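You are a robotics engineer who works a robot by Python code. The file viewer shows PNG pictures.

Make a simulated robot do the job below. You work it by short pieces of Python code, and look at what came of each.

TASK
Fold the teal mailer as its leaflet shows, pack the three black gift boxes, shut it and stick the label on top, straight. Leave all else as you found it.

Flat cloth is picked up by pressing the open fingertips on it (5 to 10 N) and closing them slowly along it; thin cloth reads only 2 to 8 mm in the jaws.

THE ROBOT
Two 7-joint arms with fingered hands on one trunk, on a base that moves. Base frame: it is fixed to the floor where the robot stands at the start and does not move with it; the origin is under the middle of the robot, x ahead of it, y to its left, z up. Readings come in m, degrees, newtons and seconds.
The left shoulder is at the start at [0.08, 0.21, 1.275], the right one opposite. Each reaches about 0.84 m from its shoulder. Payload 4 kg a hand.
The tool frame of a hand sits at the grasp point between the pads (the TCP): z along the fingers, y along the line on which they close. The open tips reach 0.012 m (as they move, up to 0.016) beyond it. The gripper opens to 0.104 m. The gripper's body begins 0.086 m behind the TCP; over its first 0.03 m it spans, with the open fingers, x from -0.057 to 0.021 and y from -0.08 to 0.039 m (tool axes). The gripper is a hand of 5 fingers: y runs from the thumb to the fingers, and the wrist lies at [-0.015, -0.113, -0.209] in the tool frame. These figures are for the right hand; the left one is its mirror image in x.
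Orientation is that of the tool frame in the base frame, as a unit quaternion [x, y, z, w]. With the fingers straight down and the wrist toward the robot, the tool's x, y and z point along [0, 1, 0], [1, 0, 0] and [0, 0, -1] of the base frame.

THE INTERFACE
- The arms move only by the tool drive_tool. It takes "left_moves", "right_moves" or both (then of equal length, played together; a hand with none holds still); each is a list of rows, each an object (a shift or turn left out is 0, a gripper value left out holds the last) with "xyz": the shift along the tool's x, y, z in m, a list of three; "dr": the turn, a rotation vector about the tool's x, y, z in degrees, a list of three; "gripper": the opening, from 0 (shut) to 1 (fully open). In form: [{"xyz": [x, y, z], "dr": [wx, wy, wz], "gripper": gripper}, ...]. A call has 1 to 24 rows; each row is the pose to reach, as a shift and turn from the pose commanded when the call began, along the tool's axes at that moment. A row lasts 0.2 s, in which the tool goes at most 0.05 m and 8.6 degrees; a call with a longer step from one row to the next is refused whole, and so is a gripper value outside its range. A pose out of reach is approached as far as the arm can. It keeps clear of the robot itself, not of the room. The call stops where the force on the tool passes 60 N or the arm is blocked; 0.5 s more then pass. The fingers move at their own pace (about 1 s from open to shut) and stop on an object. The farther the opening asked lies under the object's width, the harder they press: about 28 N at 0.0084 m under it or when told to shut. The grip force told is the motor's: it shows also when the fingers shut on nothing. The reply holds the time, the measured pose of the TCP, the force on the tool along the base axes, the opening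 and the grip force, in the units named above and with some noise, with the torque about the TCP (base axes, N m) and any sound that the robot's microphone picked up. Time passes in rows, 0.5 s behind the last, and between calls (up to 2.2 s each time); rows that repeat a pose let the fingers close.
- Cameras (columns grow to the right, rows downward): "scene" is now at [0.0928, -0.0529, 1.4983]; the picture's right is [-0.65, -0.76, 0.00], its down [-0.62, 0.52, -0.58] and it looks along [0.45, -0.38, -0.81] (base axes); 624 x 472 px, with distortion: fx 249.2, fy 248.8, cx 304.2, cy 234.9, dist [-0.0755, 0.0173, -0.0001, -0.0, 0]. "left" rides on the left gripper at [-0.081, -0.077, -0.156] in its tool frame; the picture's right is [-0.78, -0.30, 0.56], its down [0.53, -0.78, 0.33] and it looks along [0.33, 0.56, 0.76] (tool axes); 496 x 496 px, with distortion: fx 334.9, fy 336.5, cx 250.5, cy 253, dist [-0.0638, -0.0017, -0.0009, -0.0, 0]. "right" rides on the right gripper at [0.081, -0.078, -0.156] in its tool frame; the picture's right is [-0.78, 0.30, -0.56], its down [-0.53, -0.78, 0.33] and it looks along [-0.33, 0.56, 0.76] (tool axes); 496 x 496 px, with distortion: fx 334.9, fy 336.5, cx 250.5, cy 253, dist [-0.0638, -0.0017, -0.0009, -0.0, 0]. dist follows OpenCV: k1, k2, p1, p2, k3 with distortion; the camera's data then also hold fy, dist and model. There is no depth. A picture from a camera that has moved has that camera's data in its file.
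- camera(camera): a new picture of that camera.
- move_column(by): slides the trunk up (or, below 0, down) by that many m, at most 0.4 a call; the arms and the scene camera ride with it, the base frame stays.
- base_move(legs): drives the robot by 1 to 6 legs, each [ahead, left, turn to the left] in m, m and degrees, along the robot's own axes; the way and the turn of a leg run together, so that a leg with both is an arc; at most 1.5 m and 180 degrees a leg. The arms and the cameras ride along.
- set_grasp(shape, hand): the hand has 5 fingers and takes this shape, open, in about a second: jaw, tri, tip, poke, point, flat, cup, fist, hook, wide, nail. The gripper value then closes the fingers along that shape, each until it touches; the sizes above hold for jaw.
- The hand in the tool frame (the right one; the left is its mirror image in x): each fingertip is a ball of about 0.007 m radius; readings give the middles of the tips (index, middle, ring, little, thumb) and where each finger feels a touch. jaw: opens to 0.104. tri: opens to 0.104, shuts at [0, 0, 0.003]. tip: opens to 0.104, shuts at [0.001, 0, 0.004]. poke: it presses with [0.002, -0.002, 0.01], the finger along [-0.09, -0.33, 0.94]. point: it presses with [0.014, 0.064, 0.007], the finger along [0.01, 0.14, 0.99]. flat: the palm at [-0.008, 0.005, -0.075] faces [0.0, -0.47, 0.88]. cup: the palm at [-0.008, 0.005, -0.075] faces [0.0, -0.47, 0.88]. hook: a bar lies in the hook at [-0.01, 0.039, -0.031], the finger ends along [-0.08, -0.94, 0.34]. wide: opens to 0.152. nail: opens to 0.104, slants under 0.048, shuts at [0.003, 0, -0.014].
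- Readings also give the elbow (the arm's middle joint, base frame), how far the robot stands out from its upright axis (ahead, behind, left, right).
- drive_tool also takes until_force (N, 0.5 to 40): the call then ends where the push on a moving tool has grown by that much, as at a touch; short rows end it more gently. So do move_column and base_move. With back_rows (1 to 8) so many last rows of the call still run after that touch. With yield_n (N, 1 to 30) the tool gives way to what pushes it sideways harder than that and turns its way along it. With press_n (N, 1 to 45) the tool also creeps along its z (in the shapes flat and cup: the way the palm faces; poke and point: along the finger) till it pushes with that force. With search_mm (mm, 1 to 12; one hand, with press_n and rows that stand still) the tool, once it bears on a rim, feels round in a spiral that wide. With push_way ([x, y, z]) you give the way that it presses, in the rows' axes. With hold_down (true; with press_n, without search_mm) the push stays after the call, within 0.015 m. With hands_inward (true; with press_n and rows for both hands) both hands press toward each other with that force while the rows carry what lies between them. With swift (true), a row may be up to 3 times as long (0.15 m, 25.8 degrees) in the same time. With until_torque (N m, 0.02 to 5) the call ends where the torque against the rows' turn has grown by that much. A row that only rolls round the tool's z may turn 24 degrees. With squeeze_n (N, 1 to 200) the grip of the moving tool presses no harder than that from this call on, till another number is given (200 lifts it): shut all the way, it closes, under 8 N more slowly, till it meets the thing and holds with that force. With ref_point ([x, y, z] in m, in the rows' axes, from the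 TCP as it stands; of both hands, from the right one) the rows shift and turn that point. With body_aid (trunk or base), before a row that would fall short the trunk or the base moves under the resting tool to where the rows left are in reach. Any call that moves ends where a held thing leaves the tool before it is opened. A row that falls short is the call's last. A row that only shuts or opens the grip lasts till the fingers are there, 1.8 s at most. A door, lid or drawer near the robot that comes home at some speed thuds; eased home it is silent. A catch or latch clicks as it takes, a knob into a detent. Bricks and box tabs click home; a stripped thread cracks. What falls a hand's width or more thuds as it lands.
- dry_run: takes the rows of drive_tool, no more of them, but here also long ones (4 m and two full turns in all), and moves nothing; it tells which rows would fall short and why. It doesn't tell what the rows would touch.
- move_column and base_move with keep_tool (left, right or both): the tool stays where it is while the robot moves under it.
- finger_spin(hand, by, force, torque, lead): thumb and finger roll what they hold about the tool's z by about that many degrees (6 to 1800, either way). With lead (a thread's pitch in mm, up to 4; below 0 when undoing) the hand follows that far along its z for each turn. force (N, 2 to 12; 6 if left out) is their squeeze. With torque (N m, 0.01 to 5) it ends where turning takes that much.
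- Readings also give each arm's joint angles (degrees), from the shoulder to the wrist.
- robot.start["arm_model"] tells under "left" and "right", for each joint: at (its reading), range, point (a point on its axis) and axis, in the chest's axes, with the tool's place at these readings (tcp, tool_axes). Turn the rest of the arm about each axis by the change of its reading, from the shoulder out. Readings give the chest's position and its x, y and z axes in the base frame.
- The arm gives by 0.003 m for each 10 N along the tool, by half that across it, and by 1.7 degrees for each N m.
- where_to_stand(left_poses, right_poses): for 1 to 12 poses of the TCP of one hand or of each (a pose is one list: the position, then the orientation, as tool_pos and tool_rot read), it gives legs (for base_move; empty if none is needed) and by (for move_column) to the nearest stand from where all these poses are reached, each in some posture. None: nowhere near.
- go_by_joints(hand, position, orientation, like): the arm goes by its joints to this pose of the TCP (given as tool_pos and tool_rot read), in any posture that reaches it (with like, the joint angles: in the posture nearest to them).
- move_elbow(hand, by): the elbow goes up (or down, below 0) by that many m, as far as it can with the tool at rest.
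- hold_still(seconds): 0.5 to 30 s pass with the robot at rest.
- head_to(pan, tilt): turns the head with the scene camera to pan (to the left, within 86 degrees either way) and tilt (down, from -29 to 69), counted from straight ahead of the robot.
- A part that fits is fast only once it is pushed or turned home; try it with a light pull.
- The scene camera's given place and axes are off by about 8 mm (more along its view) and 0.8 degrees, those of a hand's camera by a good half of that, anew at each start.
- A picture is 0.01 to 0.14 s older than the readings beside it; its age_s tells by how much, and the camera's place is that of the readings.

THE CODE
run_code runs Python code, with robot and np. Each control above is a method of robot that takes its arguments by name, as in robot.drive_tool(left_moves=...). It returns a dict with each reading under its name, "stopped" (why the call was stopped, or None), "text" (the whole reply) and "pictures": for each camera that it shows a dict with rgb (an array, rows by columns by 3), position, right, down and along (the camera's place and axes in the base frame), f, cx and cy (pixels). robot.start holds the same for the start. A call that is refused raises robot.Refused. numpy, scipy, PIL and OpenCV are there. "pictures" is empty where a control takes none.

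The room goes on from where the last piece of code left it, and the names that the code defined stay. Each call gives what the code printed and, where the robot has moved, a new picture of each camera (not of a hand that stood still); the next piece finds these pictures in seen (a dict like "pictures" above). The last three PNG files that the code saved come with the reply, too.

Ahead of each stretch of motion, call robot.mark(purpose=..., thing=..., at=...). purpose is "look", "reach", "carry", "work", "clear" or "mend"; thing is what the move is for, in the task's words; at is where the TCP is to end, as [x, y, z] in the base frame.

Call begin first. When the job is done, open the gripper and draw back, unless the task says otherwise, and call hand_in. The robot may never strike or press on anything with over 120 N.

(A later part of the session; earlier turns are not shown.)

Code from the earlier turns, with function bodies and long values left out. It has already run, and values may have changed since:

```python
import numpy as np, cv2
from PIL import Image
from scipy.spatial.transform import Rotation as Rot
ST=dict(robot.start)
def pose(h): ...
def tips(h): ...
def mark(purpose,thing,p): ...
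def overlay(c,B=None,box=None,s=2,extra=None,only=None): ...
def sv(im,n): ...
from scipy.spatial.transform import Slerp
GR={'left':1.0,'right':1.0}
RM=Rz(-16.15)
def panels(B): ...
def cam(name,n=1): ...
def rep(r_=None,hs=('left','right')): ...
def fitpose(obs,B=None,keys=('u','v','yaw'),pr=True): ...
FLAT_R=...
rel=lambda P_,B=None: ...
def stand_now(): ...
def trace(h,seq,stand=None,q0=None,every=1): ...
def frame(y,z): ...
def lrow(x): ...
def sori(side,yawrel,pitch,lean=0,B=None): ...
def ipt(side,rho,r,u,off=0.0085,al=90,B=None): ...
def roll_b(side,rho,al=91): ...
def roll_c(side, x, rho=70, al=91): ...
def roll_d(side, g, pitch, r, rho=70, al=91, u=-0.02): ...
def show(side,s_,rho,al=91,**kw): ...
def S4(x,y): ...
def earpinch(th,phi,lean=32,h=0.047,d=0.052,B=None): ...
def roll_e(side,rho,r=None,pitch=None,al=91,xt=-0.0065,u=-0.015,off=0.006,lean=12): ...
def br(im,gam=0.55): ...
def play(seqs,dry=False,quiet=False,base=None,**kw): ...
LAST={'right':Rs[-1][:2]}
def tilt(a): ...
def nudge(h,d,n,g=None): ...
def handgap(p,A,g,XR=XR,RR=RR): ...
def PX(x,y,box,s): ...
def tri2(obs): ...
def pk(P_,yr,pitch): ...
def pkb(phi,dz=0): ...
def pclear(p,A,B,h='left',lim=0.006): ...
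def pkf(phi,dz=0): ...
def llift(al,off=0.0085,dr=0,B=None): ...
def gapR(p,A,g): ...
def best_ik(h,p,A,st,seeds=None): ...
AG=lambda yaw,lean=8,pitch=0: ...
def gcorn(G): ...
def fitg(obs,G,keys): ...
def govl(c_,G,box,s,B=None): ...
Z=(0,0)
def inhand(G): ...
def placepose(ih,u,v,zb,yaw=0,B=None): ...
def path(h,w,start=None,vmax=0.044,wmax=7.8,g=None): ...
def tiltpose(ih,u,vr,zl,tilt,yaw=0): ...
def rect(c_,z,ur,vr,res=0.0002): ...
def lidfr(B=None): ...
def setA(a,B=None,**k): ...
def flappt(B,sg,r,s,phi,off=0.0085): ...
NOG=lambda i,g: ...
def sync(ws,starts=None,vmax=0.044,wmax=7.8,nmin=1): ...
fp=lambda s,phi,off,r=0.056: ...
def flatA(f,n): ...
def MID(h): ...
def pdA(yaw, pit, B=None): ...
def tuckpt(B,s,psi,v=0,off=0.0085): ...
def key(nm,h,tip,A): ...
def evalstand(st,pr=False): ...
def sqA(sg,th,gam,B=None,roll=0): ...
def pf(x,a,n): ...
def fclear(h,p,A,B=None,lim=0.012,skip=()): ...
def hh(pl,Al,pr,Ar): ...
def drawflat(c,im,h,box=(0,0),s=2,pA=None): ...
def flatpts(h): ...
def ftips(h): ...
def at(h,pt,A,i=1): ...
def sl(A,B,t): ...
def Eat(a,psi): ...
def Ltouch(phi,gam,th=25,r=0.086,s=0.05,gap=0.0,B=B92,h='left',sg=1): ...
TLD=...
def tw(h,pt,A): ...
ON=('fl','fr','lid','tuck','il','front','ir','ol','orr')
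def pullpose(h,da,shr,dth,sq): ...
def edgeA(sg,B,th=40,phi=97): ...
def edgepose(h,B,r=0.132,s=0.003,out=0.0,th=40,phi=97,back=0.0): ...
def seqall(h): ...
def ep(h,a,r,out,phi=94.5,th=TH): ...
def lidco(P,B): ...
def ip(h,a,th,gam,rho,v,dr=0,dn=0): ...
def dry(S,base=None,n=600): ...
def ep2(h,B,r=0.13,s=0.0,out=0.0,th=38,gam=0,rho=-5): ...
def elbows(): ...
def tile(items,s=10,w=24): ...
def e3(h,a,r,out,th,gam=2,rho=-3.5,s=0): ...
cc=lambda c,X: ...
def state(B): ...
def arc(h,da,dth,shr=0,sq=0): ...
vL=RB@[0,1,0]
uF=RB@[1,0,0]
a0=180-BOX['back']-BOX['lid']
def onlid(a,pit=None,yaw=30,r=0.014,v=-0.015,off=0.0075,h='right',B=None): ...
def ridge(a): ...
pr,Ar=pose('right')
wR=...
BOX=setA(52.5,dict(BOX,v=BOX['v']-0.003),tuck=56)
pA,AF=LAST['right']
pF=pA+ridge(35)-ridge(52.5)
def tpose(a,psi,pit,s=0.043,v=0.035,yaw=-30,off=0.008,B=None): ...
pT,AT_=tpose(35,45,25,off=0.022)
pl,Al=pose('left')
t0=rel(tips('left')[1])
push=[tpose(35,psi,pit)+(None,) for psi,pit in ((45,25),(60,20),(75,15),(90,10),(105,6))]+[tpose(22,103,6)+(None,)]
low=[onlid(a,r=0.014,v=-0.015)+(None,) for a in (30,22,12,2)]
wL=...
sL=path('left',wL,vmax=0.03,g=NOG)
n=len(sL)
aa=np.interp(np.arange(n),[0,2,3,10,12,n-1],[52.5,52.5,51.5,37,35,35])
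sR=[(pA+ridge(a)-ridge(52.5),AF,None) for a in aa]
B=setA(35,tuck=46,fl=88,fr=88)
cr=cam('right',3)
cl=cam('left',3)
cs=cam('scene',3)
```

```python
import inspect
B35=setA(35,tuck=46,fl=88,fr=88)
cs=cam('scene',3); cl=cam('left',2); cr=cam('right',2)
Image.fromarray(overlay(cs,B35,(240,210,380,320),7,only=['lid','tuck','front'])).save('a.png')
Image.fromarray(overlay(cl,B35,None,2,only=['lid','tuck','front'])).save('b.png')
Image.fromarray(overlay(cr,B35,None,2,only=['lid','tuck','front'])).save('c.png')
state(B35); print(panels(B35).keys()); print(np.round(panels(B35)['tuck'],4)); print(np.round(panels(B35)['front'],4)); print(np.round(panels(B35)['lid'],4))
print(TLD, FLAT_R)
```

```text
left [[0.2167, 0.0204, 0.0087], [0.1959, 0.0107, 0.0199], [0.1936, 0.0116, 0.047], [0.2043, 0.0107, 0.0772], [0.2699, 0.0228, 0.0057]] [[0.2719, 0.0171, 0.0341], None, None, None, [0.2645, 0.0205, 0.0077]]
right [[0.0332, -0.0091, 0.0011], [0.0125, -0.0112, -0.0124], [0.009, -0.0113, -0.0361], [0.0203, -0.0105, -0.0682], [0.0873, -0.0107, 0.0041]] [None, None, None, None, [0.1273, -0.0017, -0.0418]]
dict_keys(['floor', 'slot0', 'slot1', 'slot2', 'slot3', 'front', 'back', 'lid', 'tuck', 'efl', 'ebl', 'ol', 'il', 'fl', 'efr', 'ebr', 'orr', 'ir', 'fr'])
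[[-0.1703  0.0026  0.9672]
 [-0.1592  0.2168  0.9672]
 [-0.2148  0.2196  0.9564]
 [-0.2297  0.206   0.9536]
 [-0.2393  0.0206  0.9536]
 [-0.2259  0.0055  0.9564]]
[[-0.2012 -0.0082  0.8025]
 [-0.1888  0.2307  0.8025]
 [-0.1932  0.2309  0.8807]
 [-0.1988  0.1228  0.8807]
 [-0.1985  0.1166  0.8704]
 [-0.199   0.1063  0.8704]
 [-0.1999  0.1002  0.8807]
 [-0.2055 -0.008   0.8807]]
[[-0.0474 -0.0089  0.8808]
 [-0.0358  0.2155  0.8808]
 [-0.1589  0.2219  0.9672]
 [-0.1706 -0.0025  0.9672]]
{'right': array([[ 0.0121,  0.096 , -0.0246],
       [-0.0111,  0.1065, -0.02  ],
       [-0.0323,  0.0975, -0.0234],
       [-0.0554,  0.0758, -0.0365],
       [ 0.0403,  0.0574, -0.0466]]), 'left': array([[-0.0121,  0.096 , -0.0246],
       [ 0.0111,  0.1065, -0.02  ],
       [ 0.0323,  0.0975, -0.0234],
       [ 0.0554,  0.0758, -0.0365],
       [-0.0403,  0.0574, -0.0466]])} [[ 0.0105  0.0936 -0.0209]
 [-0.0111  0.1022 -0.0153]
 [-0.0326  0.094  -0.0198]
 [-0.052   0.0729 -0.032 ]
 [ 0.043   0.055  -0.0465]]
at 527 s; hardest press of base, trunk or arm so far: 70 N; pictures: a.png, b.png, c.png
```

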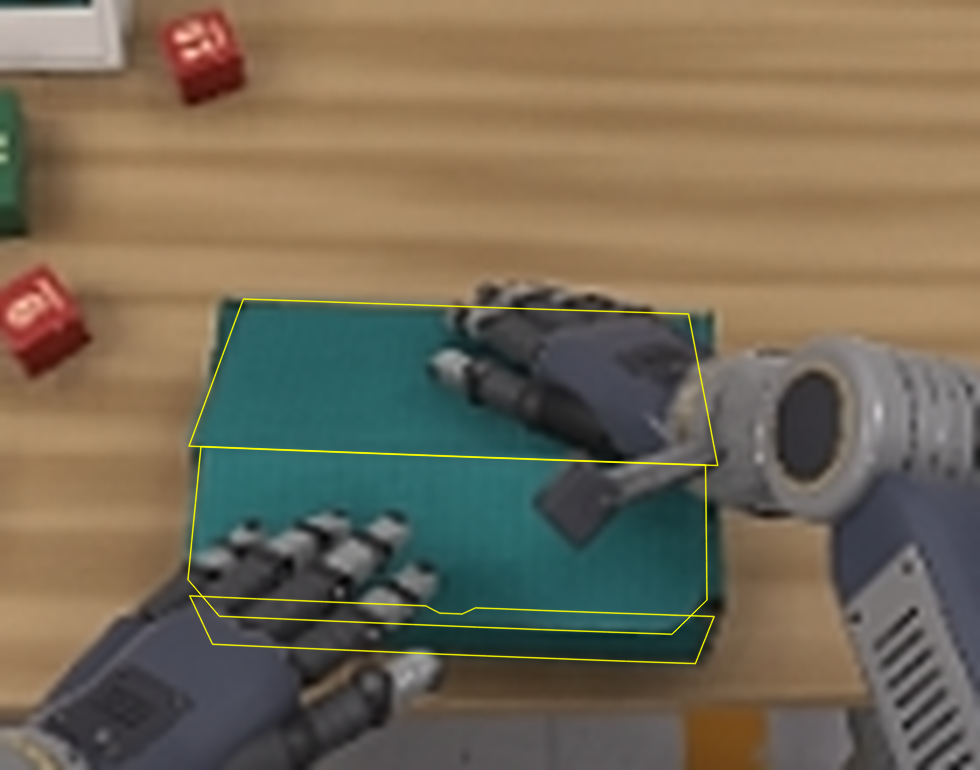

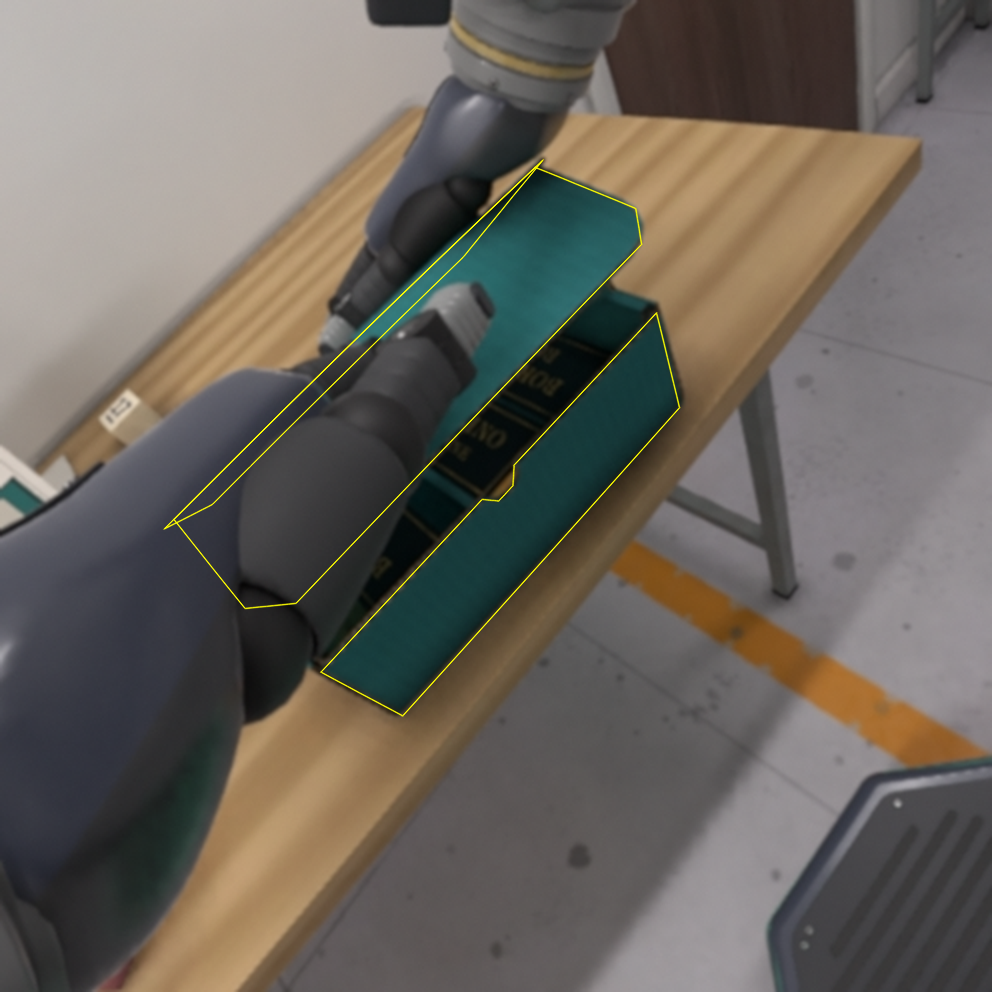

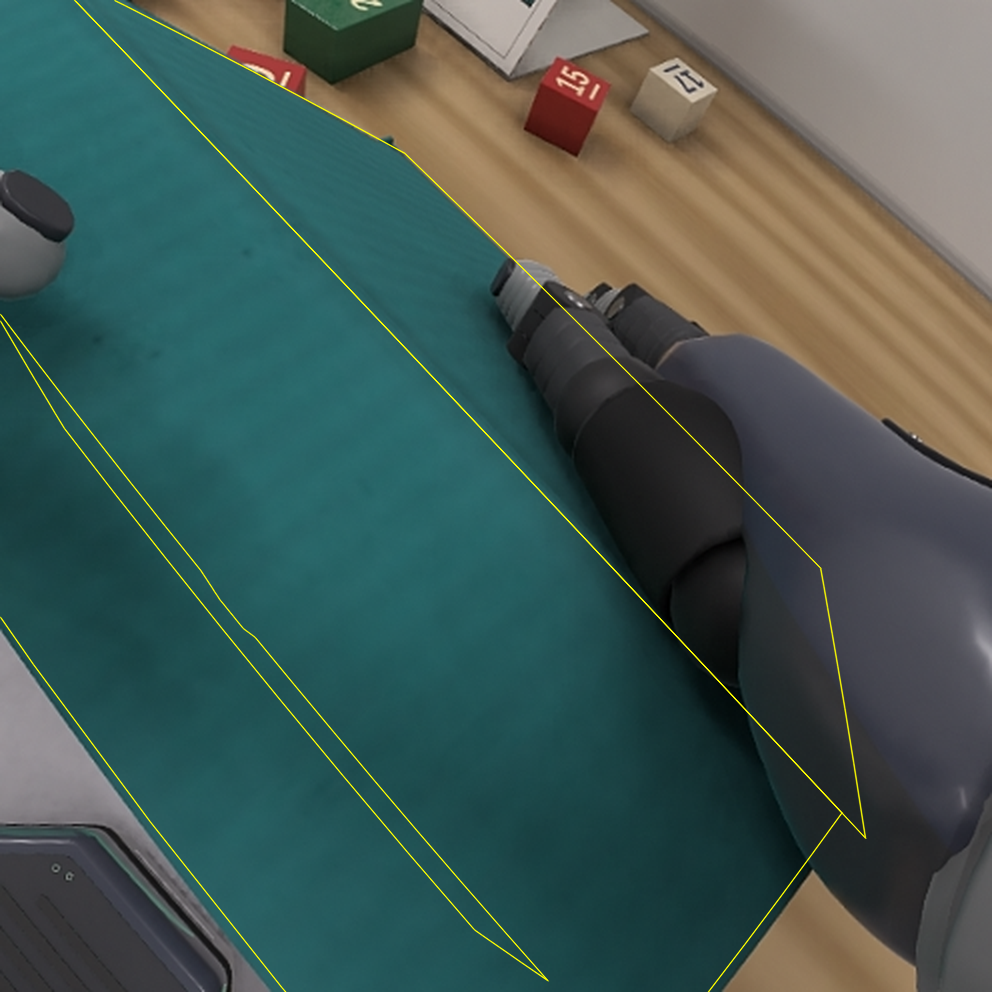

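```python
pR,AR=LAST['right']; print(pR, pose('right')[0])
for pit in (34,36,38,40):
    p,A=onlid(35,pit,r=0.014,v=-0.013,off=0.0075)
    print(pit,np.round(p-pR,4),lidco(p+TLD['right']@A.T,B35).tolist(),fclear('right',p,A,B35,0.01))
print('now',fclear('right',pR,AR,B35,0.01))
for pits in ([25,20,15,10,6],[25,23,21,19,17],[25,25,25,25,25]):
    wl=[tpose(35,ps,pt,off=o) for ps,pt,o in zip((45,60,75,90,105),pits,(0.008,0.007,0.006,0.005,0.004))]
    print(pits)
    for (p,A),ps in zip(wl,(45,60,75,90,105)): print('  ',np.round(p,3),fclear('left',p,A,setA(35,tuck=ps,fl=88,fr=88),0.012))
    trace('left',[(p,A,None) for p,A in wl]+[tpose(28,104,pits[-1])+(None,),tpose(22,103,pits[-1])+(None,)])
print(stand_now(),elbows())
```

```text
[-0.1518  0.0643  0.8847] [-0.1504  0.0633  0.8852]
34 [-0.0024 -0.0009 -0.0018] [[0.0355, -0.0062, 0.0014], [0.014, -0.0075, -0.013], [0.0116, -0.0063, -0.0361], [0.022, -0.0075, -0.0688], [0.088, -0.0065, 0.0036]] {'back': ('ring_t', 4), 'lid': ('mid_t', -7), 'tuck': ('thenar', -2), 'fr': ('palm', 8)}
36 [-0.0027 -0.0009  0.0018] [[0.0355, -0.007, 0.0014], [0.014, -0.0075, -0.013], [0.0117, -0.0062, -0.0361], [0.022, -0.0077, -0.0688], [0.088, -0.0091, 0.0036]] {'back': ('ring_t', 4), 'lid': ('mid_t', -7), 'tuck': ('thenar', 3)}
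38 [-0.003  -0.0008  0.0054] [[0.0355, -0.0077, 0.0014], [0.014, -0.0075, -0.013], [0.0117, -0.0061, -0.0361], [0.022, -0.008, -0.0688], [0.0879, -0.0117, 0.0036]] {'back': ('ring_t', 5), 'lid': ('ring_t', -7), 'tuck': ('thenar', 8)}
40 [-0.0031 -0.0008  0.009 ] [[0.0355, -0.0085, 0.0014], [0.014, -0.0075, -0.013], [0.0118, -0.0061, -0.0361], [0.022, -0.0083, -0.0688], [0.0877, -0.0143, 0.0036]] {'back': ('ring_t', 5), 'lid': ('ring_t', -7)}
now {'back': ('ring_t', 4), 'lid': ('mid_t', -4), 'tuck': ('thenar', 1)}
[25, 20, 15, 10, 6]
   [-0.303  0.172  0.945] {'tuck': ('ring_t', -1)}
   [-0.299  0.172  0.924] {'tuck': ('ring_t', -2)}
   [-0.29   0.171  0.905] {'tuck': ('ring_t', -4)}
   [-0.279  0.171  0.888] {'tuck': ('ring_t', -5)}
   [-0.265  0.17   0.875] {'tuck': ('ring_t', -6)}
0 [-82 -43  26 110   0 -28  43] 0.0 0.0 elb [-0.55  0.53  1.21] wr [-0.39  0.29  1.13]
1 [-73 -41  21 105  -9 -21  43] 0.0 0.0 elb [-0.58  0.51  1.2 ] wr [-0.4   0.29  1.1 ]
2 [-63 -37  16  99 -17 -13  41] 0.0 0.0 elb [-0.6   0.49  1.19] wr [-0.41  0.29  1.07]
3 [-53 -34  13  92 -22  -4  38] 0.0 0.0 elb [-0.62  0.46  1.18] wr [-0.41  0.29  1.05]
4 [-45 -30  11  86 -25   3  34] 0.0 0.0 elb [-0.63  0.43  1.17] wr [-0.41  0.29  1.02]
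5 [-40 -30   8  83 -25   7  31] 0.0 0.0 elb [-0.64  0.42  1.17] wr [-0.42  0.29  1.01]
6 [-37 -28   7  79 -25  10  30] 0.0 0.0 elb [-0.64  0.41  1.16] wr [-0.42  0.29  0.99]
[25, 23, 21, 19, 17]
   [-0.303  0.172  0.945] {'tuck': ('ring_t', -1)}
   [-0.3    0.172  0.929] {'tuck': ('ring_t', -2)}
   [-0.294  0.172  0.915] {'tuck': ('ring_t', -4)}
   [-0.285  0.171  0.902] {'tuck': ('ring_t', -5)}
   [-0.273  0.171  0.892] {'tuck': ('ring_t', -6)}
0 [-82 -43  26 110   0 -28  43] 0.0 0.0 elb [-0.55  0.53  1.21] wr [-0.39  0.29  1.13]
1 [-78 -42  24 107  -4 -24  43] 0.0 0.0 elb [-0.56  0.52  1.21] wr [-0.39  0.29  1.11]
2 [-76 -40  23 103  -7 -21  43] 0.0 0.0 elb [-0.57  0.51  1.2 ] wr [-0.39  0.29  1.1 ]
3 [-74 -37  22  99 -10 -17  42] 0.0 0.0 elb [-0.57  0.5   1.19] wr [-0.39  0.29  1.08]
4 [-72 -35  23  95 -12 -14  42] 0.0 0.0 elb [-0.57  0.49  1.18] wr [-0.39  0.29  1.07]
5 [-68 -34  20  92 -14 -11  41] 0.0 0.0 elb [-0.58  0.48  1.18] wr [-0.4   0.29  1.05]
6 [-65 -33  18  88 -16  -8  41] 0.0 0.0 elb [-0.59  0.48  1.18] wr [-0.4   0.29  1.03]
[25, 25, 25, 25, 25]
   [-0.303  0.172  0.945] {'tuck': ('ring_t', -1)}
   [-0.301  0.172  0.933] {'tuck': ('ring_t', -2)}
   [-0.296  0.172  0.921] {'tuck': ('ring_t', -4)}
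   [-0.288  0.171  0.912] {'tuck': ('ring_t', -5)}
   [-0.278  0.171  0.906] {'tuck': ('ring_t', -6)}
0 [-82 -43  26 110   0 -28  43] 0.0 0.0 elb [-0.55  0.53  1.21] wr [-0.39  0.29  1.13]
1 [-82 -42  26 108   0 -27  43] 0.0 0.0 elb [-0.55  0.53  1.21] wr [-0.39  0.29  1.12]
2 [-83 -41  27 105   0 -25  43] 0.0 0.0 elb [-0.54  0.52  1.21] wr [-0.38  0.29  1.11]
3 [-85 -40  29 102   1 -24  42] 0.0 0.0 elb [-0.54  0.52  1.2 ] wr [-0.38  0.29  1.1 ]
4 [-87 -39  31 100   3 -23  42] 0.0 0.0 elb [-0.53  0.52  1.2 ] wr [-0.37  0.29  1.09]
5 [-84 -38  28  97   0 -21  42] 0.0 0.0 elb [-0.54  0.51  1.19] wr [-0.37  0.29  1.08]
6 [-83 -37  27  94  -1 -18  42] 0.0 0.0 elb [-0.54  0.51  1.19] wr [-0.38  0.29  1.06]
(np.float64(-0.586454075987639), np.float64(0.10495276047589719), np.float64(1.4192999999999998)) [[0.038, 0.428, -0.199], [0.071, -0.189, -0.299]]
at 527 s; hardest press of base, trunk or arm so far: 70 N; pictures: none, as the robot has not moved
```

```python
Rp=onlid(35,35.5,r=0.014,v=-0.013,off=0.0072)
L1=[tpose(35,45,25,off=0.010),tpose(35,60,23,off=0.007),tpose(35,75,21,off=0.006)]
sl_=path('left',L1,vmax=0.008,wmax=3,g=NOG)
n=len(sl_); print(n)
sr_=[(pR+(Rp[0]-pR)*min(1,(i+1)/2),sl(AR,Rp[1],min(1,(i+1)/2)) if False else Slerp([0,1],Rot.from_matrix([AR,Rp[1]]))(min(1,(i+1)/2)).as_matrix(),None) for i in range(n)]
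mark('work','tuck of the mailer',L1[-1][0])
r_=play({'left':sl_,'right':sr_},base={'right':LAST['right']})
B75=setA(35,tuck=75,fl=88,fr=88); state(B75)
cs=cam('scene',2); cl=cam('left',2); cr=cam('right',2)
Image.fromarray(overlay(cs,B75,(240,210,380,320),7,only=['lid','tuck','front'])).save('a.png')
Image.fromarray(overlay(cl,B75,None,2,only=['lid','tuck','front'])).save('b.png')
Image.fromarray(overlay(cr,B75,None,2,only=['lid','tuck','front'])).save('c.png')
```

```text
8
t 529.3 stopped: None
  > left_touch: [-, -, [0.0342, 0.1001, -0.0194], -, -]
  > right_touch: [-, -, -, -, [0.0263, 0.003, -0.065]]
  > hardest press of base, trunk or arm so far: 70 N
  > stops so far: 1
  left p [-0.2941  0.1734  0.9172] z [ 0.06 -0.24 -0.97] y [ 0.86 -0.49  0.17] F [-1.4  0.8  2.9] op 0.0 gf 0.1 q [-75 -40  22 103  -7 -20  42]
  right p [-0.1532  0.063   0.8841] z [-0.17  0.24 -0.96] y [ 0.92  0.39 -0.06] F [-0.3 -0.5  0.2] op 0.0957 gf 0.0 q [-59   5  52  77  24 -52 -20]
left [[0.1907, 0.0433, 0.0108], [0.1708, 0.0319, 0.022], [0.1689, 0.0316, 0.0466], [0.1796, 0.0319, 0.0792], [0.2435, 0.0499, 0.0074]] [None, None, [0.1633, 0.0336, 0.0464], None, None]
right [[0.0335, -0.0055, 0.0006], [0.0128, -0.0071, -0.0129], [0.0093, -0.0071, -0.0366], [0.0206, -0.0066, -0.0687], [0.0854, -0.0085, 0.002]] [None, None, None, None, [0.1283, 0.001, -0.0371]]
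at 529 s; hardest press of base, trunk or arm so far: 70 N; pictures: scene, right, left, a.png, b.png, c.png
```

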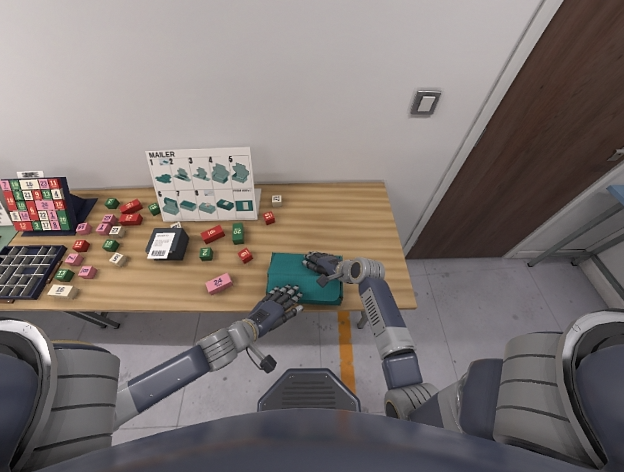

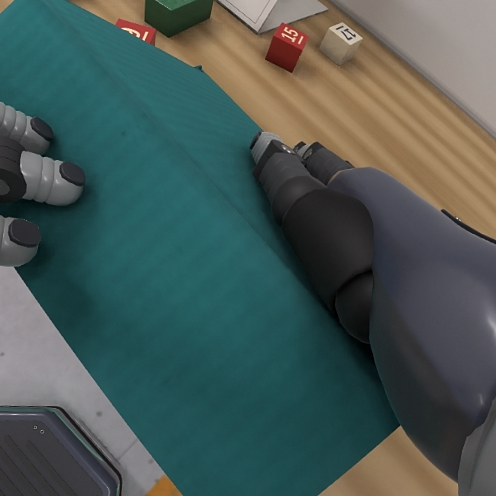

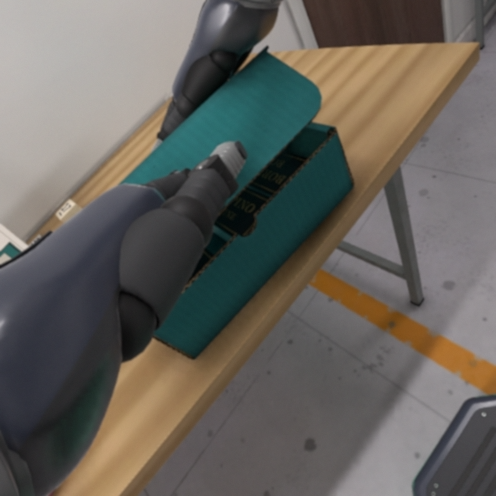

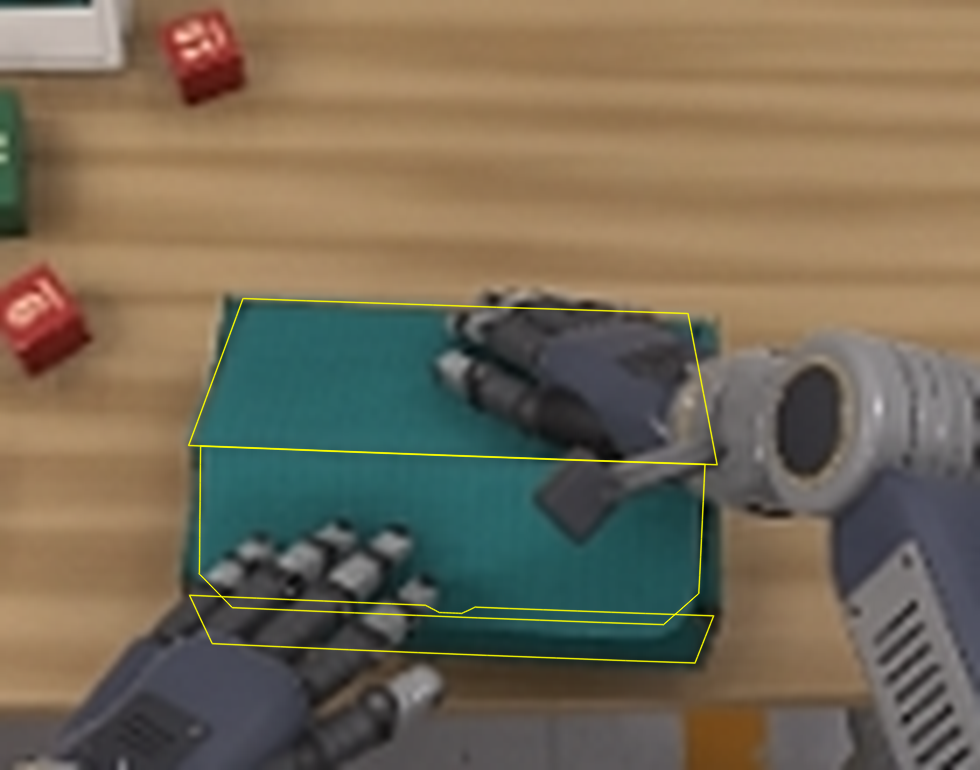

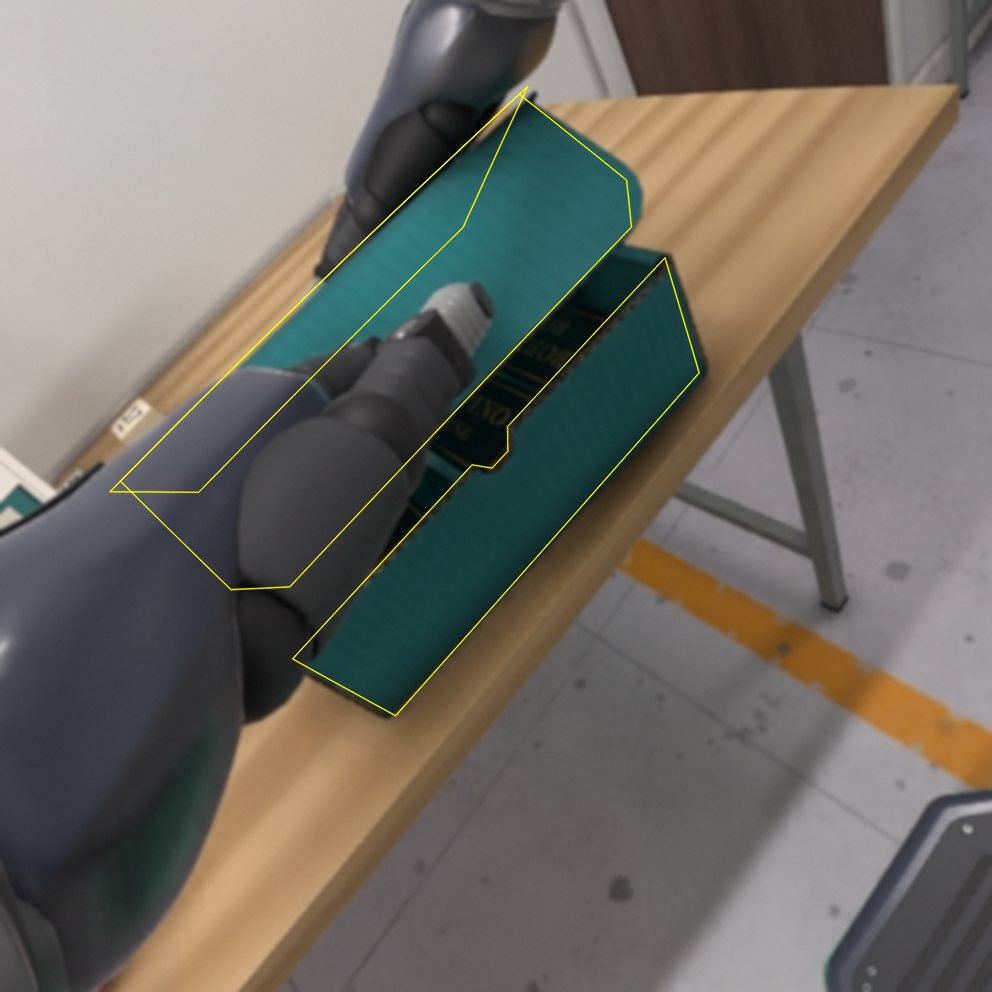

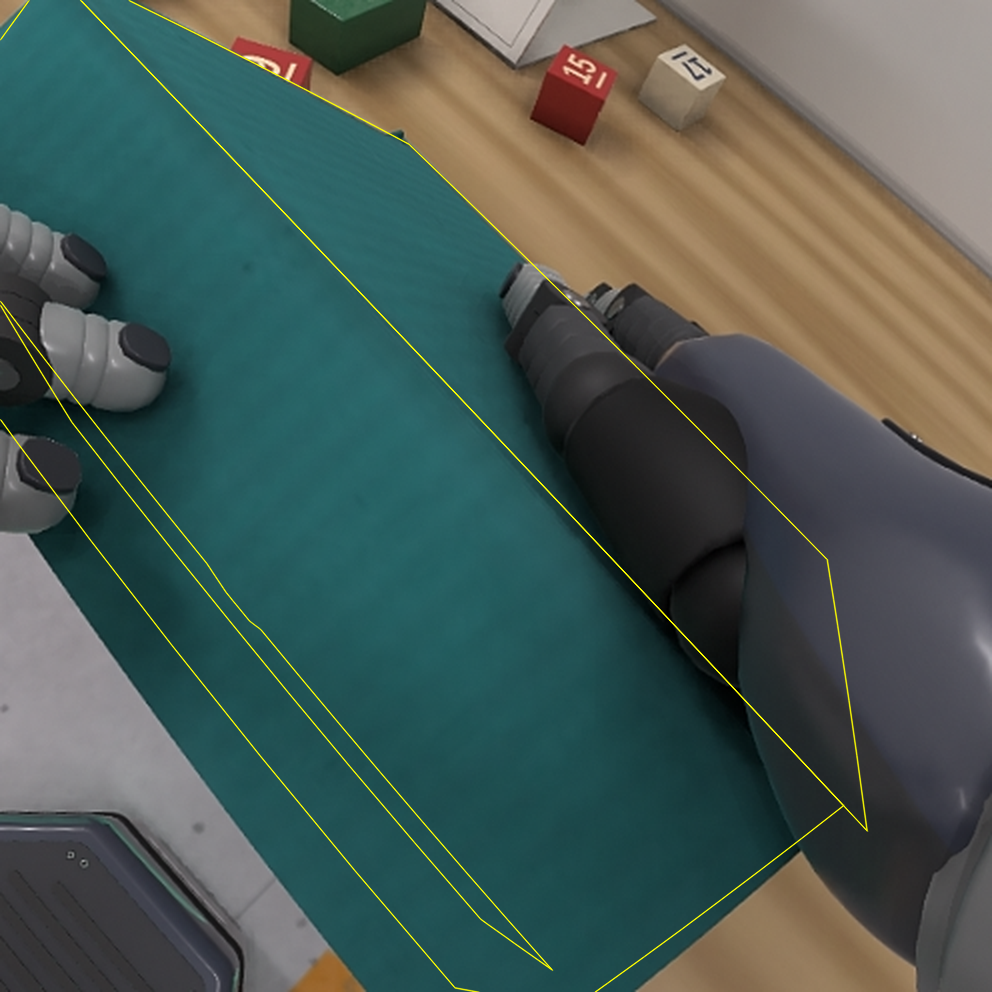

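```python
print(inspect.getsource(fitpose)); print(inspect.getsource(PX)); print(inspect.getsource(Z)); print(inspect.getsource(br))
def zoom(c,box,s,g=1.6):
    im=Image.fromarray(c['rgb']).crop(box).resize((int((box[2]-box[0])*s),int((box[3]-box[1])*s)),Image.BICUBIC)
    return Image.fromarray((255*(np.array(im)/255.)**(1/g)).astype(np.uint8))
zoom(cl,(140,30,380,380),3.5).save('a.png')
zoom(cs,(240,230,380,320),8).save('b.png')
zoom(cr,(150,30,330,170),5).save('c.png')
```

```text
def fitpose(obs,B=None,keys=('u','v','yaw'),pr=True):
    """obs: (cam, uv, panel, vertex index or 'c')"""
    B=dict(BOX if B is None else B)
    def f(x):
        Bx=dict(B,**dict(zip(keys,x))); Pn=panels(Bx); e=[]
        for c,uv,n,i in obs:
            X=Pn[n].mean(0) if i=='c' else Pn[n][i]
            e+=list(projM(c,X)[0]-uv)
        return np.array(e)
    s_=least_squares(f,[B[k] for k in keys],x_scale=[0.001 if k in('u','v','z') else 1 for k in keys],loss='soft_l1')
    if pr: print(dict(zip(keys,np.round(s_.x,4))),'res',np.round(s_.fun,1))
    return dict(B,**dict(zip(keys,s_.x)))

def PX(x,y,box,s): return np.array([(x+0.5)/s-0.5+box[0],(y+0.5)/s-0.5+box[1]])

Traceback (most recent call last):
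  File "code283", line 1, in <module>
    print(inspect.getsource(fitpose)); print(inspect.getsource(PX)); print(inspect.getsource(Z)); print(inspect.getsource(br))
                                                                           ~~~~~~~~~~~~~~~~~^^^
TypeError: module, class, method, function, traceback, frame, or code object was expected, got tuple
at 529 s; hardest press of base, trunk or arm so far: 70 N; pictures: none, as the robot has not moved
```

```python
def zoom(c,box,s,g=1.6):
    im=Image.fromarray(c['rgb']).crop(box).resize((int((box[2]-box[0])*s),int((box[3]-box[1])*s)),Image.BICUBIC)
    return Image.fromarray((255*(np.array(im)/255.)**(1/g)).astype(np.uint8))
zoom(cl,(140,30,380,380),3.5).save('a.png')
zoom(cs,(240,230,380,320),8).save('b.png')
zoom(cr,(150,30,330,170),5).save('c.png')
for k in ('ol','orr','back','fl','fr'): print(k,np.round(panels(B75)[k],4).tolist())
```

```text
ol [[-0.1897, 0.2338, 0.8025], [-0.0353, 0.2258, 0.8025], [-0.0353, 0.2258, 0.8809], [-0.1897, 0.2338, 0.8809]]
orr [[-0.2024, -0.0112, 0.8025], [-0.0479, -0.0192, 0.8025], [-0.0479, -0.0192, 0.8809], [-0.2024, -0.0112, 0.8809]]
back [[-0.0488, -0.0161, 0.8025], [-0.0364, 0.2228, 0.8025], [-0.0354, 0.2227, 0.8808], [-0.0478, -0.0161, 0.8808]]
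fl [[-0.0375, 0.2156, 0.882], [-0.0543, 0.2172, 0.8687], [-0.0882, 0.2199, 0.8598], [-0.124, 0.2224, 0.8623], [-0.1379, 0.2232, 0.8695], [-0.1691, 0.2248, 0.8914], [-0.1522, 0.2216, 0.9625]]
fr [[-0.0491, -0.0088, 0.882], [-0.066, -0.0087, 0.8687], [-0.1, -0.0079, 0.8598], [-0.1359, -0.0066, 0.8623], [-0.1497, -0.006, 0.8695], [-0.181, -0.0044, 0.8914], [-0.1638, -0.0029, 0.9625]]
at 529 s; hardest press of base, trunk or arm so far: 70 N; pictures: a.png, b.png, c.png
```

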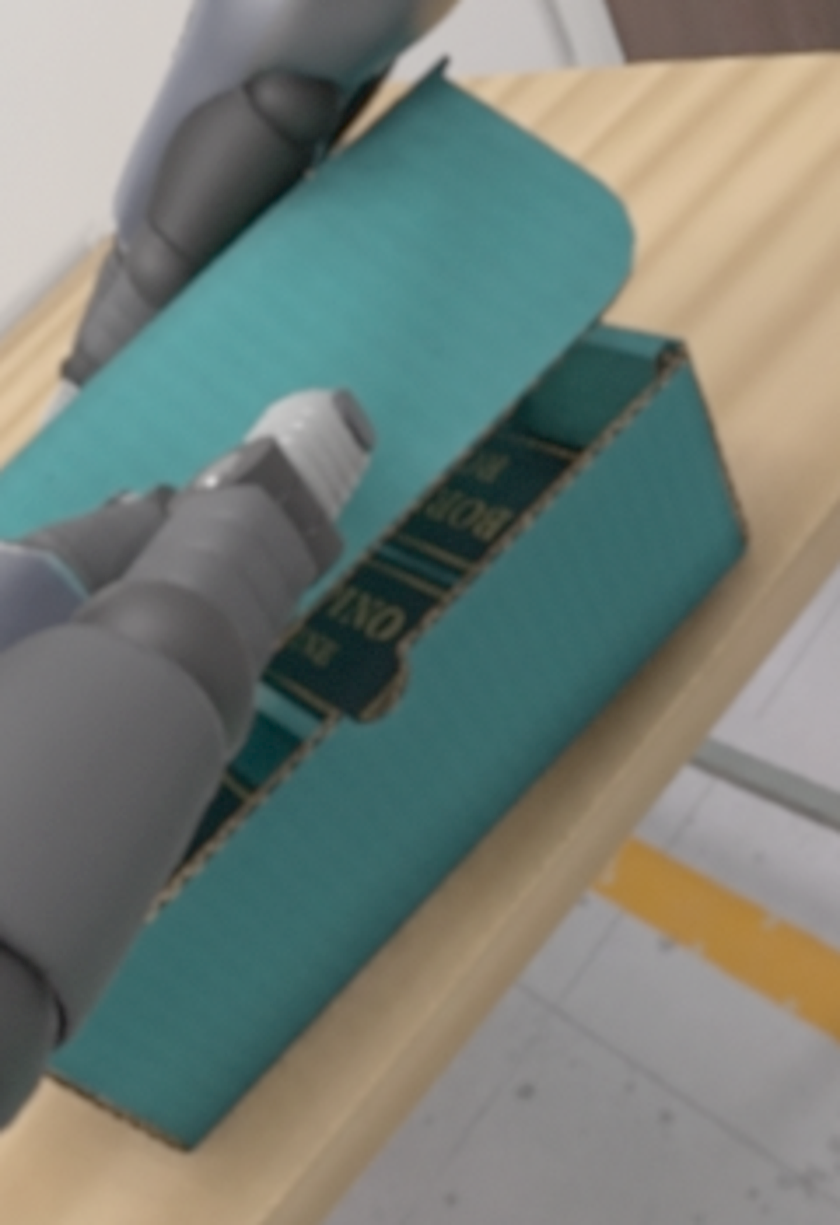

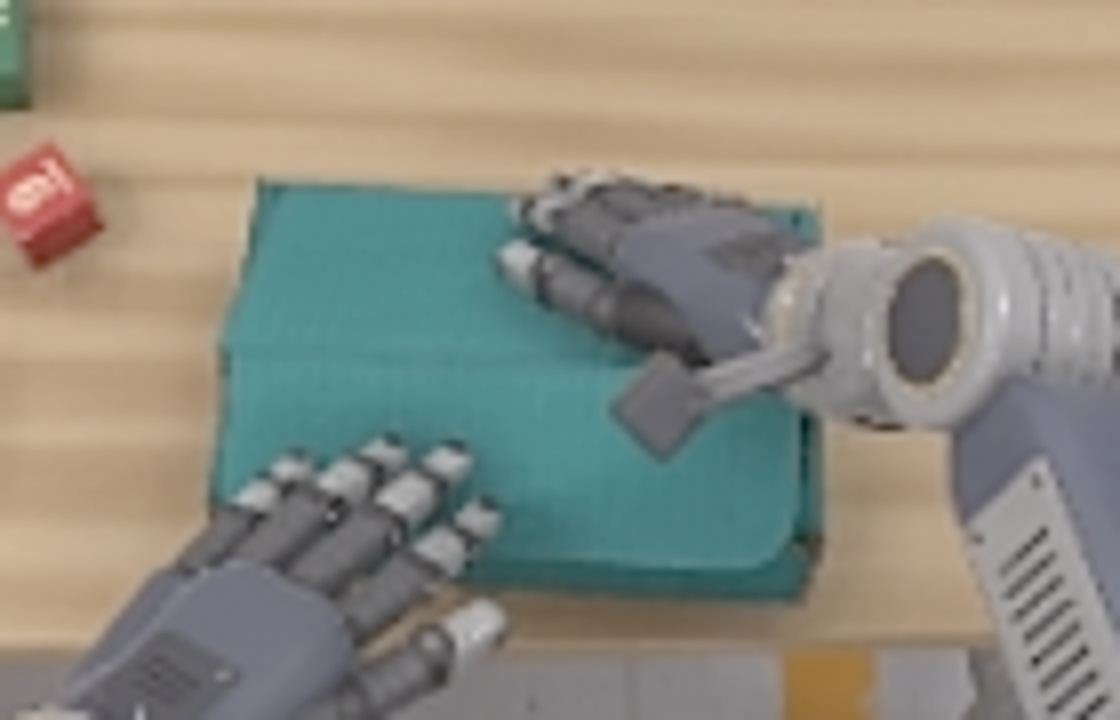

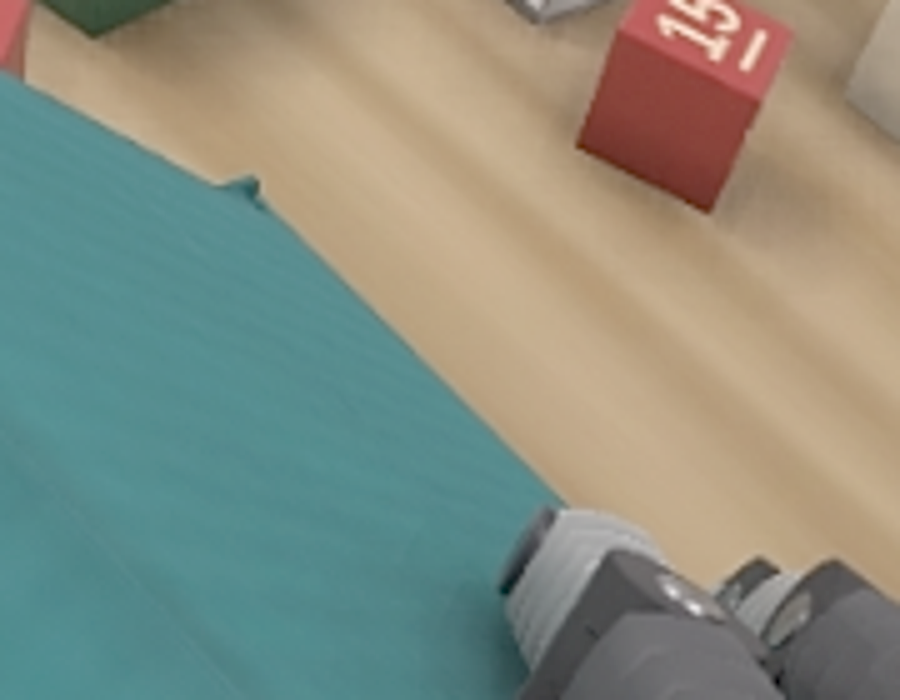

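```python
bl=(140,30,380,380)
obs=[(cl,PX(748,540,bl,3.5),'front',0),(cl,PX(192,1150,bl,3.5),'front',1),(cl,PX(686,352,bl,3.5),'front',7),(cl,PX(447,57,bl,3.5),'lid',3),
     (cs,PX(258,178,(240,230),8),'ol',2),(cs,PX(820,205,(240,230),8),'orr',2),(cs,PX(803,602,(240,230),8),'front',0),(cs,PX(219,347,(240,230),8),'lid',2),
     (cr,PX(258,180,(150,30),5),'back',2)]
Bf=fitpose(obs,B75,('u','v','yaw','lid'))
print('a',180-Bf['back']-Bf['lid'])
for ps in (66,70,74):
    Bf['tuck']=ps; print(ps,lidco(tips('left'),Bf)[2], np.round((tips('left')[2]-tuckpt(Bf,0,ps,0,0))@(tuckpt(Bf,0,ps,0,1)-tuckpt(Bf,0,ps,0,0)),4))
Bf['tuck']=72
state(Bf)
Image.fromarray(overlay(cl,Bf,bl,3,only=['lid','tuck','front'])).save('a.png')
```

```text
{'u': np.float64(-0.1203), 'v': np.float64(0.1071), 'yaw': np.float64(-4.3427), 'lid': np.float64(56.5948)} res [-2.   4.1  1.1 -0.6 -1.1  0.1  0.5 -0.6  0.2 -0.1 -0.7  0.3 -1.6  0.6
 -0.7  0.5 -0.   1.7]
a 34.158753044822596
66 [0.169  0.0289 0.045 ] 0.0052
70 [0.169  0.0289 0.045 ] 0.0075
74 [0.169  0.0289 0.045 ] 0.0098
left [[0.1903, 0.0398, 0.0086], [0.1704, 0.0288, 0.0204], [0.169, 0.0289, 0.045], [0.1804, 0.0295, 0.0774], [0.2431, 0.0455, 0.0041]] [None, None, [0.1634, 0.031, 0.0449], None, None]
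right [[0.0322, -0.0068, 0.0022], [0.0112, -0.0083, -0.0108], [0.0072, -0.0086, -0.0344], [0.0179, -0.0087, -0.0668], [0.0841, -0.0106, 0.0026]] [None, None, None, None, [0.1263, -0.0022, -0.0374]]
at 529 s; hardest press of base, trunk or arm so far: 70 N; pictures: a.png
```

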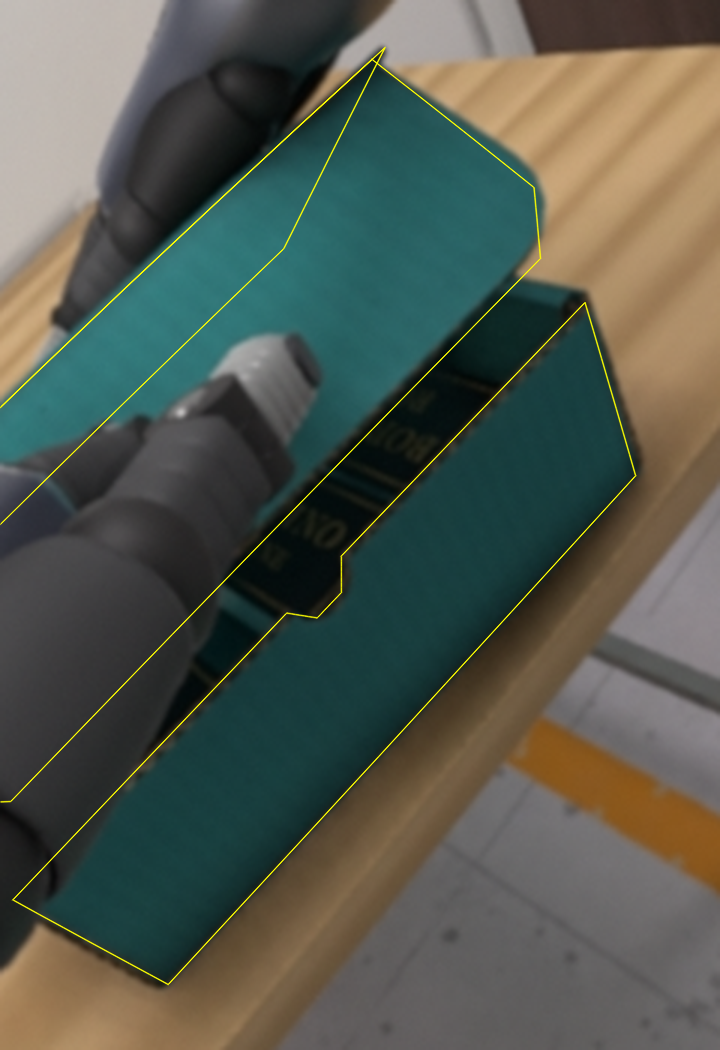

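```python
for h in ('left','right'):
    p,A=pose(h); print(h,np.round((tips(h)-p)@A,4).tolist(),GR[h])
print(r_['text'])
print(LAST['right'][0],pose('right')[0],np.degrees(Rot.from_matrix(LAST['right'][1].T@pose('right')[1]).as_rotvec()))
```

```text
left [[-0.0112, 0.0926, -0.0205], [0.0096, 0.1074, -0.0196], [0.0318, 0.0978, -0.0244], [0.0548, 0.0764, -0.0384], [-0.0407, 0.057, -0.0471]] 1.0
right [[0.0117, 0.0955, -0.0239], [-0.0103, 0.1062, -0.0202], [-0.0326, 0.0985, -0.0243], [-0.0548, 0.0754, -0.0359], [0.0388, 0.0576, -0.0471]] 1.0
time: 529.3
left_tool_pos: [0.3392, -0.1382, 0.9172]
left_tool_rot: [0.923, 0.365, -0.051, 0.112]
left_force: [-1.1, 1.2, 2.9]
left_ft_torque: [-0.15, -0.27, 0.0]
left_opening: 0.0
left_finger_force: 0.1
left_shape: flat
left_fingertips: [[-0.0112, 0.0926, -0.0205], [0.0096, 0.1074, -0.0196], [0.0318, 0.0978, -0.0244], [0.0548, 0.0764, -0.0384], [-0.0407, 0.057, -0.0471]]
left_touch: [-, -, [0.0342, 0.1001, -0.0194], -, -]
left_joint angles: [-74.9, -40.2, 22.2, 103.1, -7.0, -19.9, 41.9]
left_elbow: [0.1673, 0.2649, 1.2028]
right_tool_pos: [0.4439, -0.2834, 0.8841]
right_tool_rot: [0.658, 0.738, 0.074, -0.129]
right_force: [-0.4, -0.4, 0.2]
right_ft_torque: [0.01, -0.02, -0.03]
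right_opening: 0.0957
right_finger_force: 0.0
right_shape: flat
right_fingertips: [[0.0117, 0.0955, -0.0239], [-0.0103, 0.1062, -0.0202], [-0.0326, 0.0985, -0.0243], [-0.0548, 0.0754, -0.0359], [0.0388, 0.0576, -0.0471]]
right_touch: [-, -, -, -, [0.0263, 0.003, -0.065]]
right_joint angles: [-59.0, 4.9, 51.6, 76.9, 23.5, -52.5, -20.5]
right_elbow: [0.0545, -0.3275, 1.1218]
left joints allow a turn about the tool's z of: [20.0, -160.0]
right joints allow a turn about the tool's z of: [150.0, -100.0]
trunk travel left (down, up): [-0.796, 0.044]
robot x, y, heading: [0.038, -0.1269, -16.0]
stands out: [0.551, 0.27, 0.486, 0.298]
chest position: [0.0389, -0.1227, 1.4193]
chest axes: [[0.9609, -0.2769, -0.001], [0.2769, 0.9609, -0.0006], [0.0011, 0.0003, 1.0]]
head pan, tilt: [-0.1, 55.9]
hardest press of base, trunk or arm so far: 70 N
stops so far: 1
[-0.1546  0.0635  0.8853] [-0.1532  0.063   0.8841] [ 0.0135 -0.1463  0.042 ]
at 529 s; hardest press of base, trunk or arm so far: 70 N; pictures: none, as the robot has not moved
```

```python
BOX.update(u=Bf['u'],v=Bf['v'],yaw=Bf['yaw']); BOX.update(setA(34,tuck=70,fl=88,fr=88))
sr_=[onlid(34,36,r=0.017,v=-0.011,off=0.0082)+(None,),onlid(34,36.3,r=0.016,v=-0.011,off=0.0055)+(None,),onlid(34,36.5,r=0.015,v=-0.011,off=0.003)+(None,)]
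print([np.round(s_[0]-LAST['right'][0],4) for s_ in sr_])
mark('work','lid of the mailer',sr_[-1][0])
r_=play({'right':sr_},base={'right':LAST['right']})
state(BOX)
FR=RM.T@np.array(ST['right_force'])
if 4<FR[2]<14:
    L2=[tpose(34,85,19.5,off=0.0055),tpose(34,95,18,off=0.0055)]
    sl_=path('left',L2,start=LAST['left'],vmax=0.006,wmax=3,g=NOG)
    mark('work','tuck of the mailer',L2[-1][0])
    r_=play({'left':sl_},base={'left':LAST['left']}); rep(None,('right',))
    B9=setA(34,tuck=92); state(B9)
    cs=cam('scene',2); cl=cam('left',2); cr=cam('right',2)
    Image.fromarray(overlay(cs,B9,(240,210,380,320),7,only=['lid','tuck','front'])).save('a.png')
    Image.fromarray(overlay(cl,B9,None,2,only=['lid','tuck','front'])).save('b.png')
    Image.fromarray(overlay(cr,B9,None,2,only=['lid','tuck','front'])).save('c.png')
```

```text
[array([-0.0047,  0.0028,  0.0033]), array([-0.0054,  0.0029,  0.001 ]), array([-0.006 ,  0.0029, -0.0012])]
t 530.4 stopped: None
  > right_touch: [[0.0115, 0.095, -0.0202], [-0.0102, 0.104, -0.015], [-0.032, 0.0959, -0.0203], [-0.0548, 0.0724, -0.0306], [0.0231, 0.0051, -0.0644]]
  > hardest press of base, trunk or arm so far: 70 N
  > stops so far: 1
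  right p [-0.1593  0.0658  0.8859] z [-0.17  0.25 -0.95] y [ 0.92  0.38 -0.06] F [ 2.  -0.3  3.8] op 0.0957 gf 0.0 q [-60   3  51  78  24 -52 -17]
left [[0.1904, 0.0391, 0.0082], [0.1706, 0.0281, 0.0199], [0.1681, 0.03, 0.0456], [0.1805, 0.0288, 0.077], [0.2432, 0.0449, 0.0037]] [None, None, [0.163, 0.0317, 0.0453], None, None]
right [[0.0367, -0.0069, 0.0032], [0.0164, -0.0081, -0.0104], [0.014, -0.0069, -0.0342], [0.0239, -0.0058, -0.0664], [0.0902, -0.0091, 0.005]] [[0.0364, -0.0017, 0.0033], [0.0164, -0.0007, -0.0101], [0.0137, -0.0014, -0.0338], [0.0242, 0.0003, -0.0664], [0.1286, -0.0013, -0.0374]]
at 530 s; hardest press of base, trunk or arm so far: 70 N; pictures: scene, right
```

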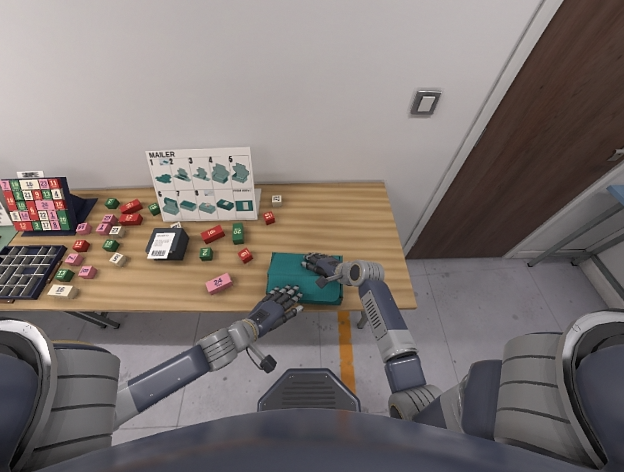

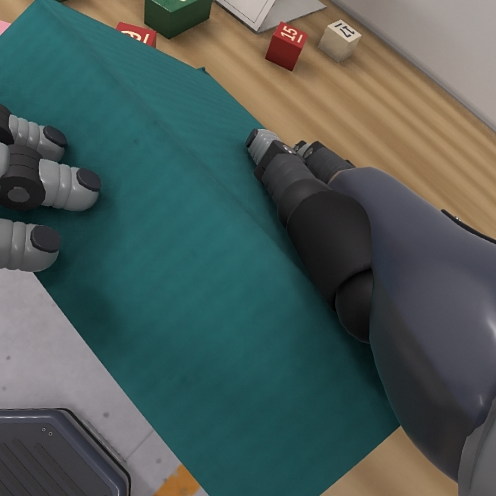

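```python
L2=[tpose(34,85,19.5,off=0.0055),tpose(34,95,18,off=0.0055)]
sl_=path('left',L2,start=LAST['left'],vmax=0.006,wmax=3,g=NOG)
Rq=onlid(34,37,r=0.014,v=-0.011,off=0.001)
sr_=[Rq+(None,)]*len(sl_)
mark('work','tuck of the mailer',L2[-1][0])
r_=play({'left':sl_,'right':sr_},base=dict(LAST))
B9=setA(34,tuck=92); state(B9)
cs=cam('scene',2); cl=cam('left',2); cr=cam('right',2)
Image.fromarray(overlay(cs,B9,(240,210,380,320),7,only=['lid','tuck','front'])).save('a.png')
Image.fromarray(overlay(cl,B9,None,2,only=['lid','tuck','front'])).save('b.png')
Image.fromarray(overlay(cr,B9,None,2,only=['lid','tuck','front'])).save('c.png')
```

```text
t 532.1 stopped: None
  > left_touch: [-, -, [0.0373, 0.1035, -0.0215], -, -]
  > right_touch: [-, [-0.0108, 0.1042, -0.0147], [-0.0331, 0.0961, -0.0189], -, -]
  > hardest press of base, trunk or arm so far: 70 N
  > stops so far: 1
  left p [-0.2844  0.1761  0.8998] z [ 0.11 -0.25 -0.96] y [ 0.83 -0.51  0.22] F [-6.5  2.5  2.5] op 0.0 gf 0.1 q [-73 -38  22  97 -10 -13  40]
  right p [-0.1585  0.0663  0.886 ] z [-0.17  0.25 -0.95] y [ 0.93  0.37 -0.06] F [ 4.2 -0.4  5.3] op 0.0957 gf 0.0 q [-60   4  51  78  24 -51 -17]
left [[0.1782, 0.0466, 0.0104], [0.1586, 0.0363, 0.0233], [0.1557, 0.0357, 0.0472], [0.1675, 0.0348, 0.0788], [0.2307, 0.0553, 0.007]] [None, None, [0.149, 0.0315, 0.0477], None, None]
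right [[0.0364, -0.0071, 0.0033], [0.0158, -0.007, -0.0116], [0.012, -0.006, -0.0353], [0.0232, -0.0072, -0.0664], [0.0893, -0.0098, 0.0053]] [None, [0.015, -0.0011, -0.0107], [0.0117, -0.0007, -0.0345], None, None]
at 532 s; hardest press of base, trunk or arm so far: 70 N; pictures: scene, right, left, a.png, b.png, c.png
```

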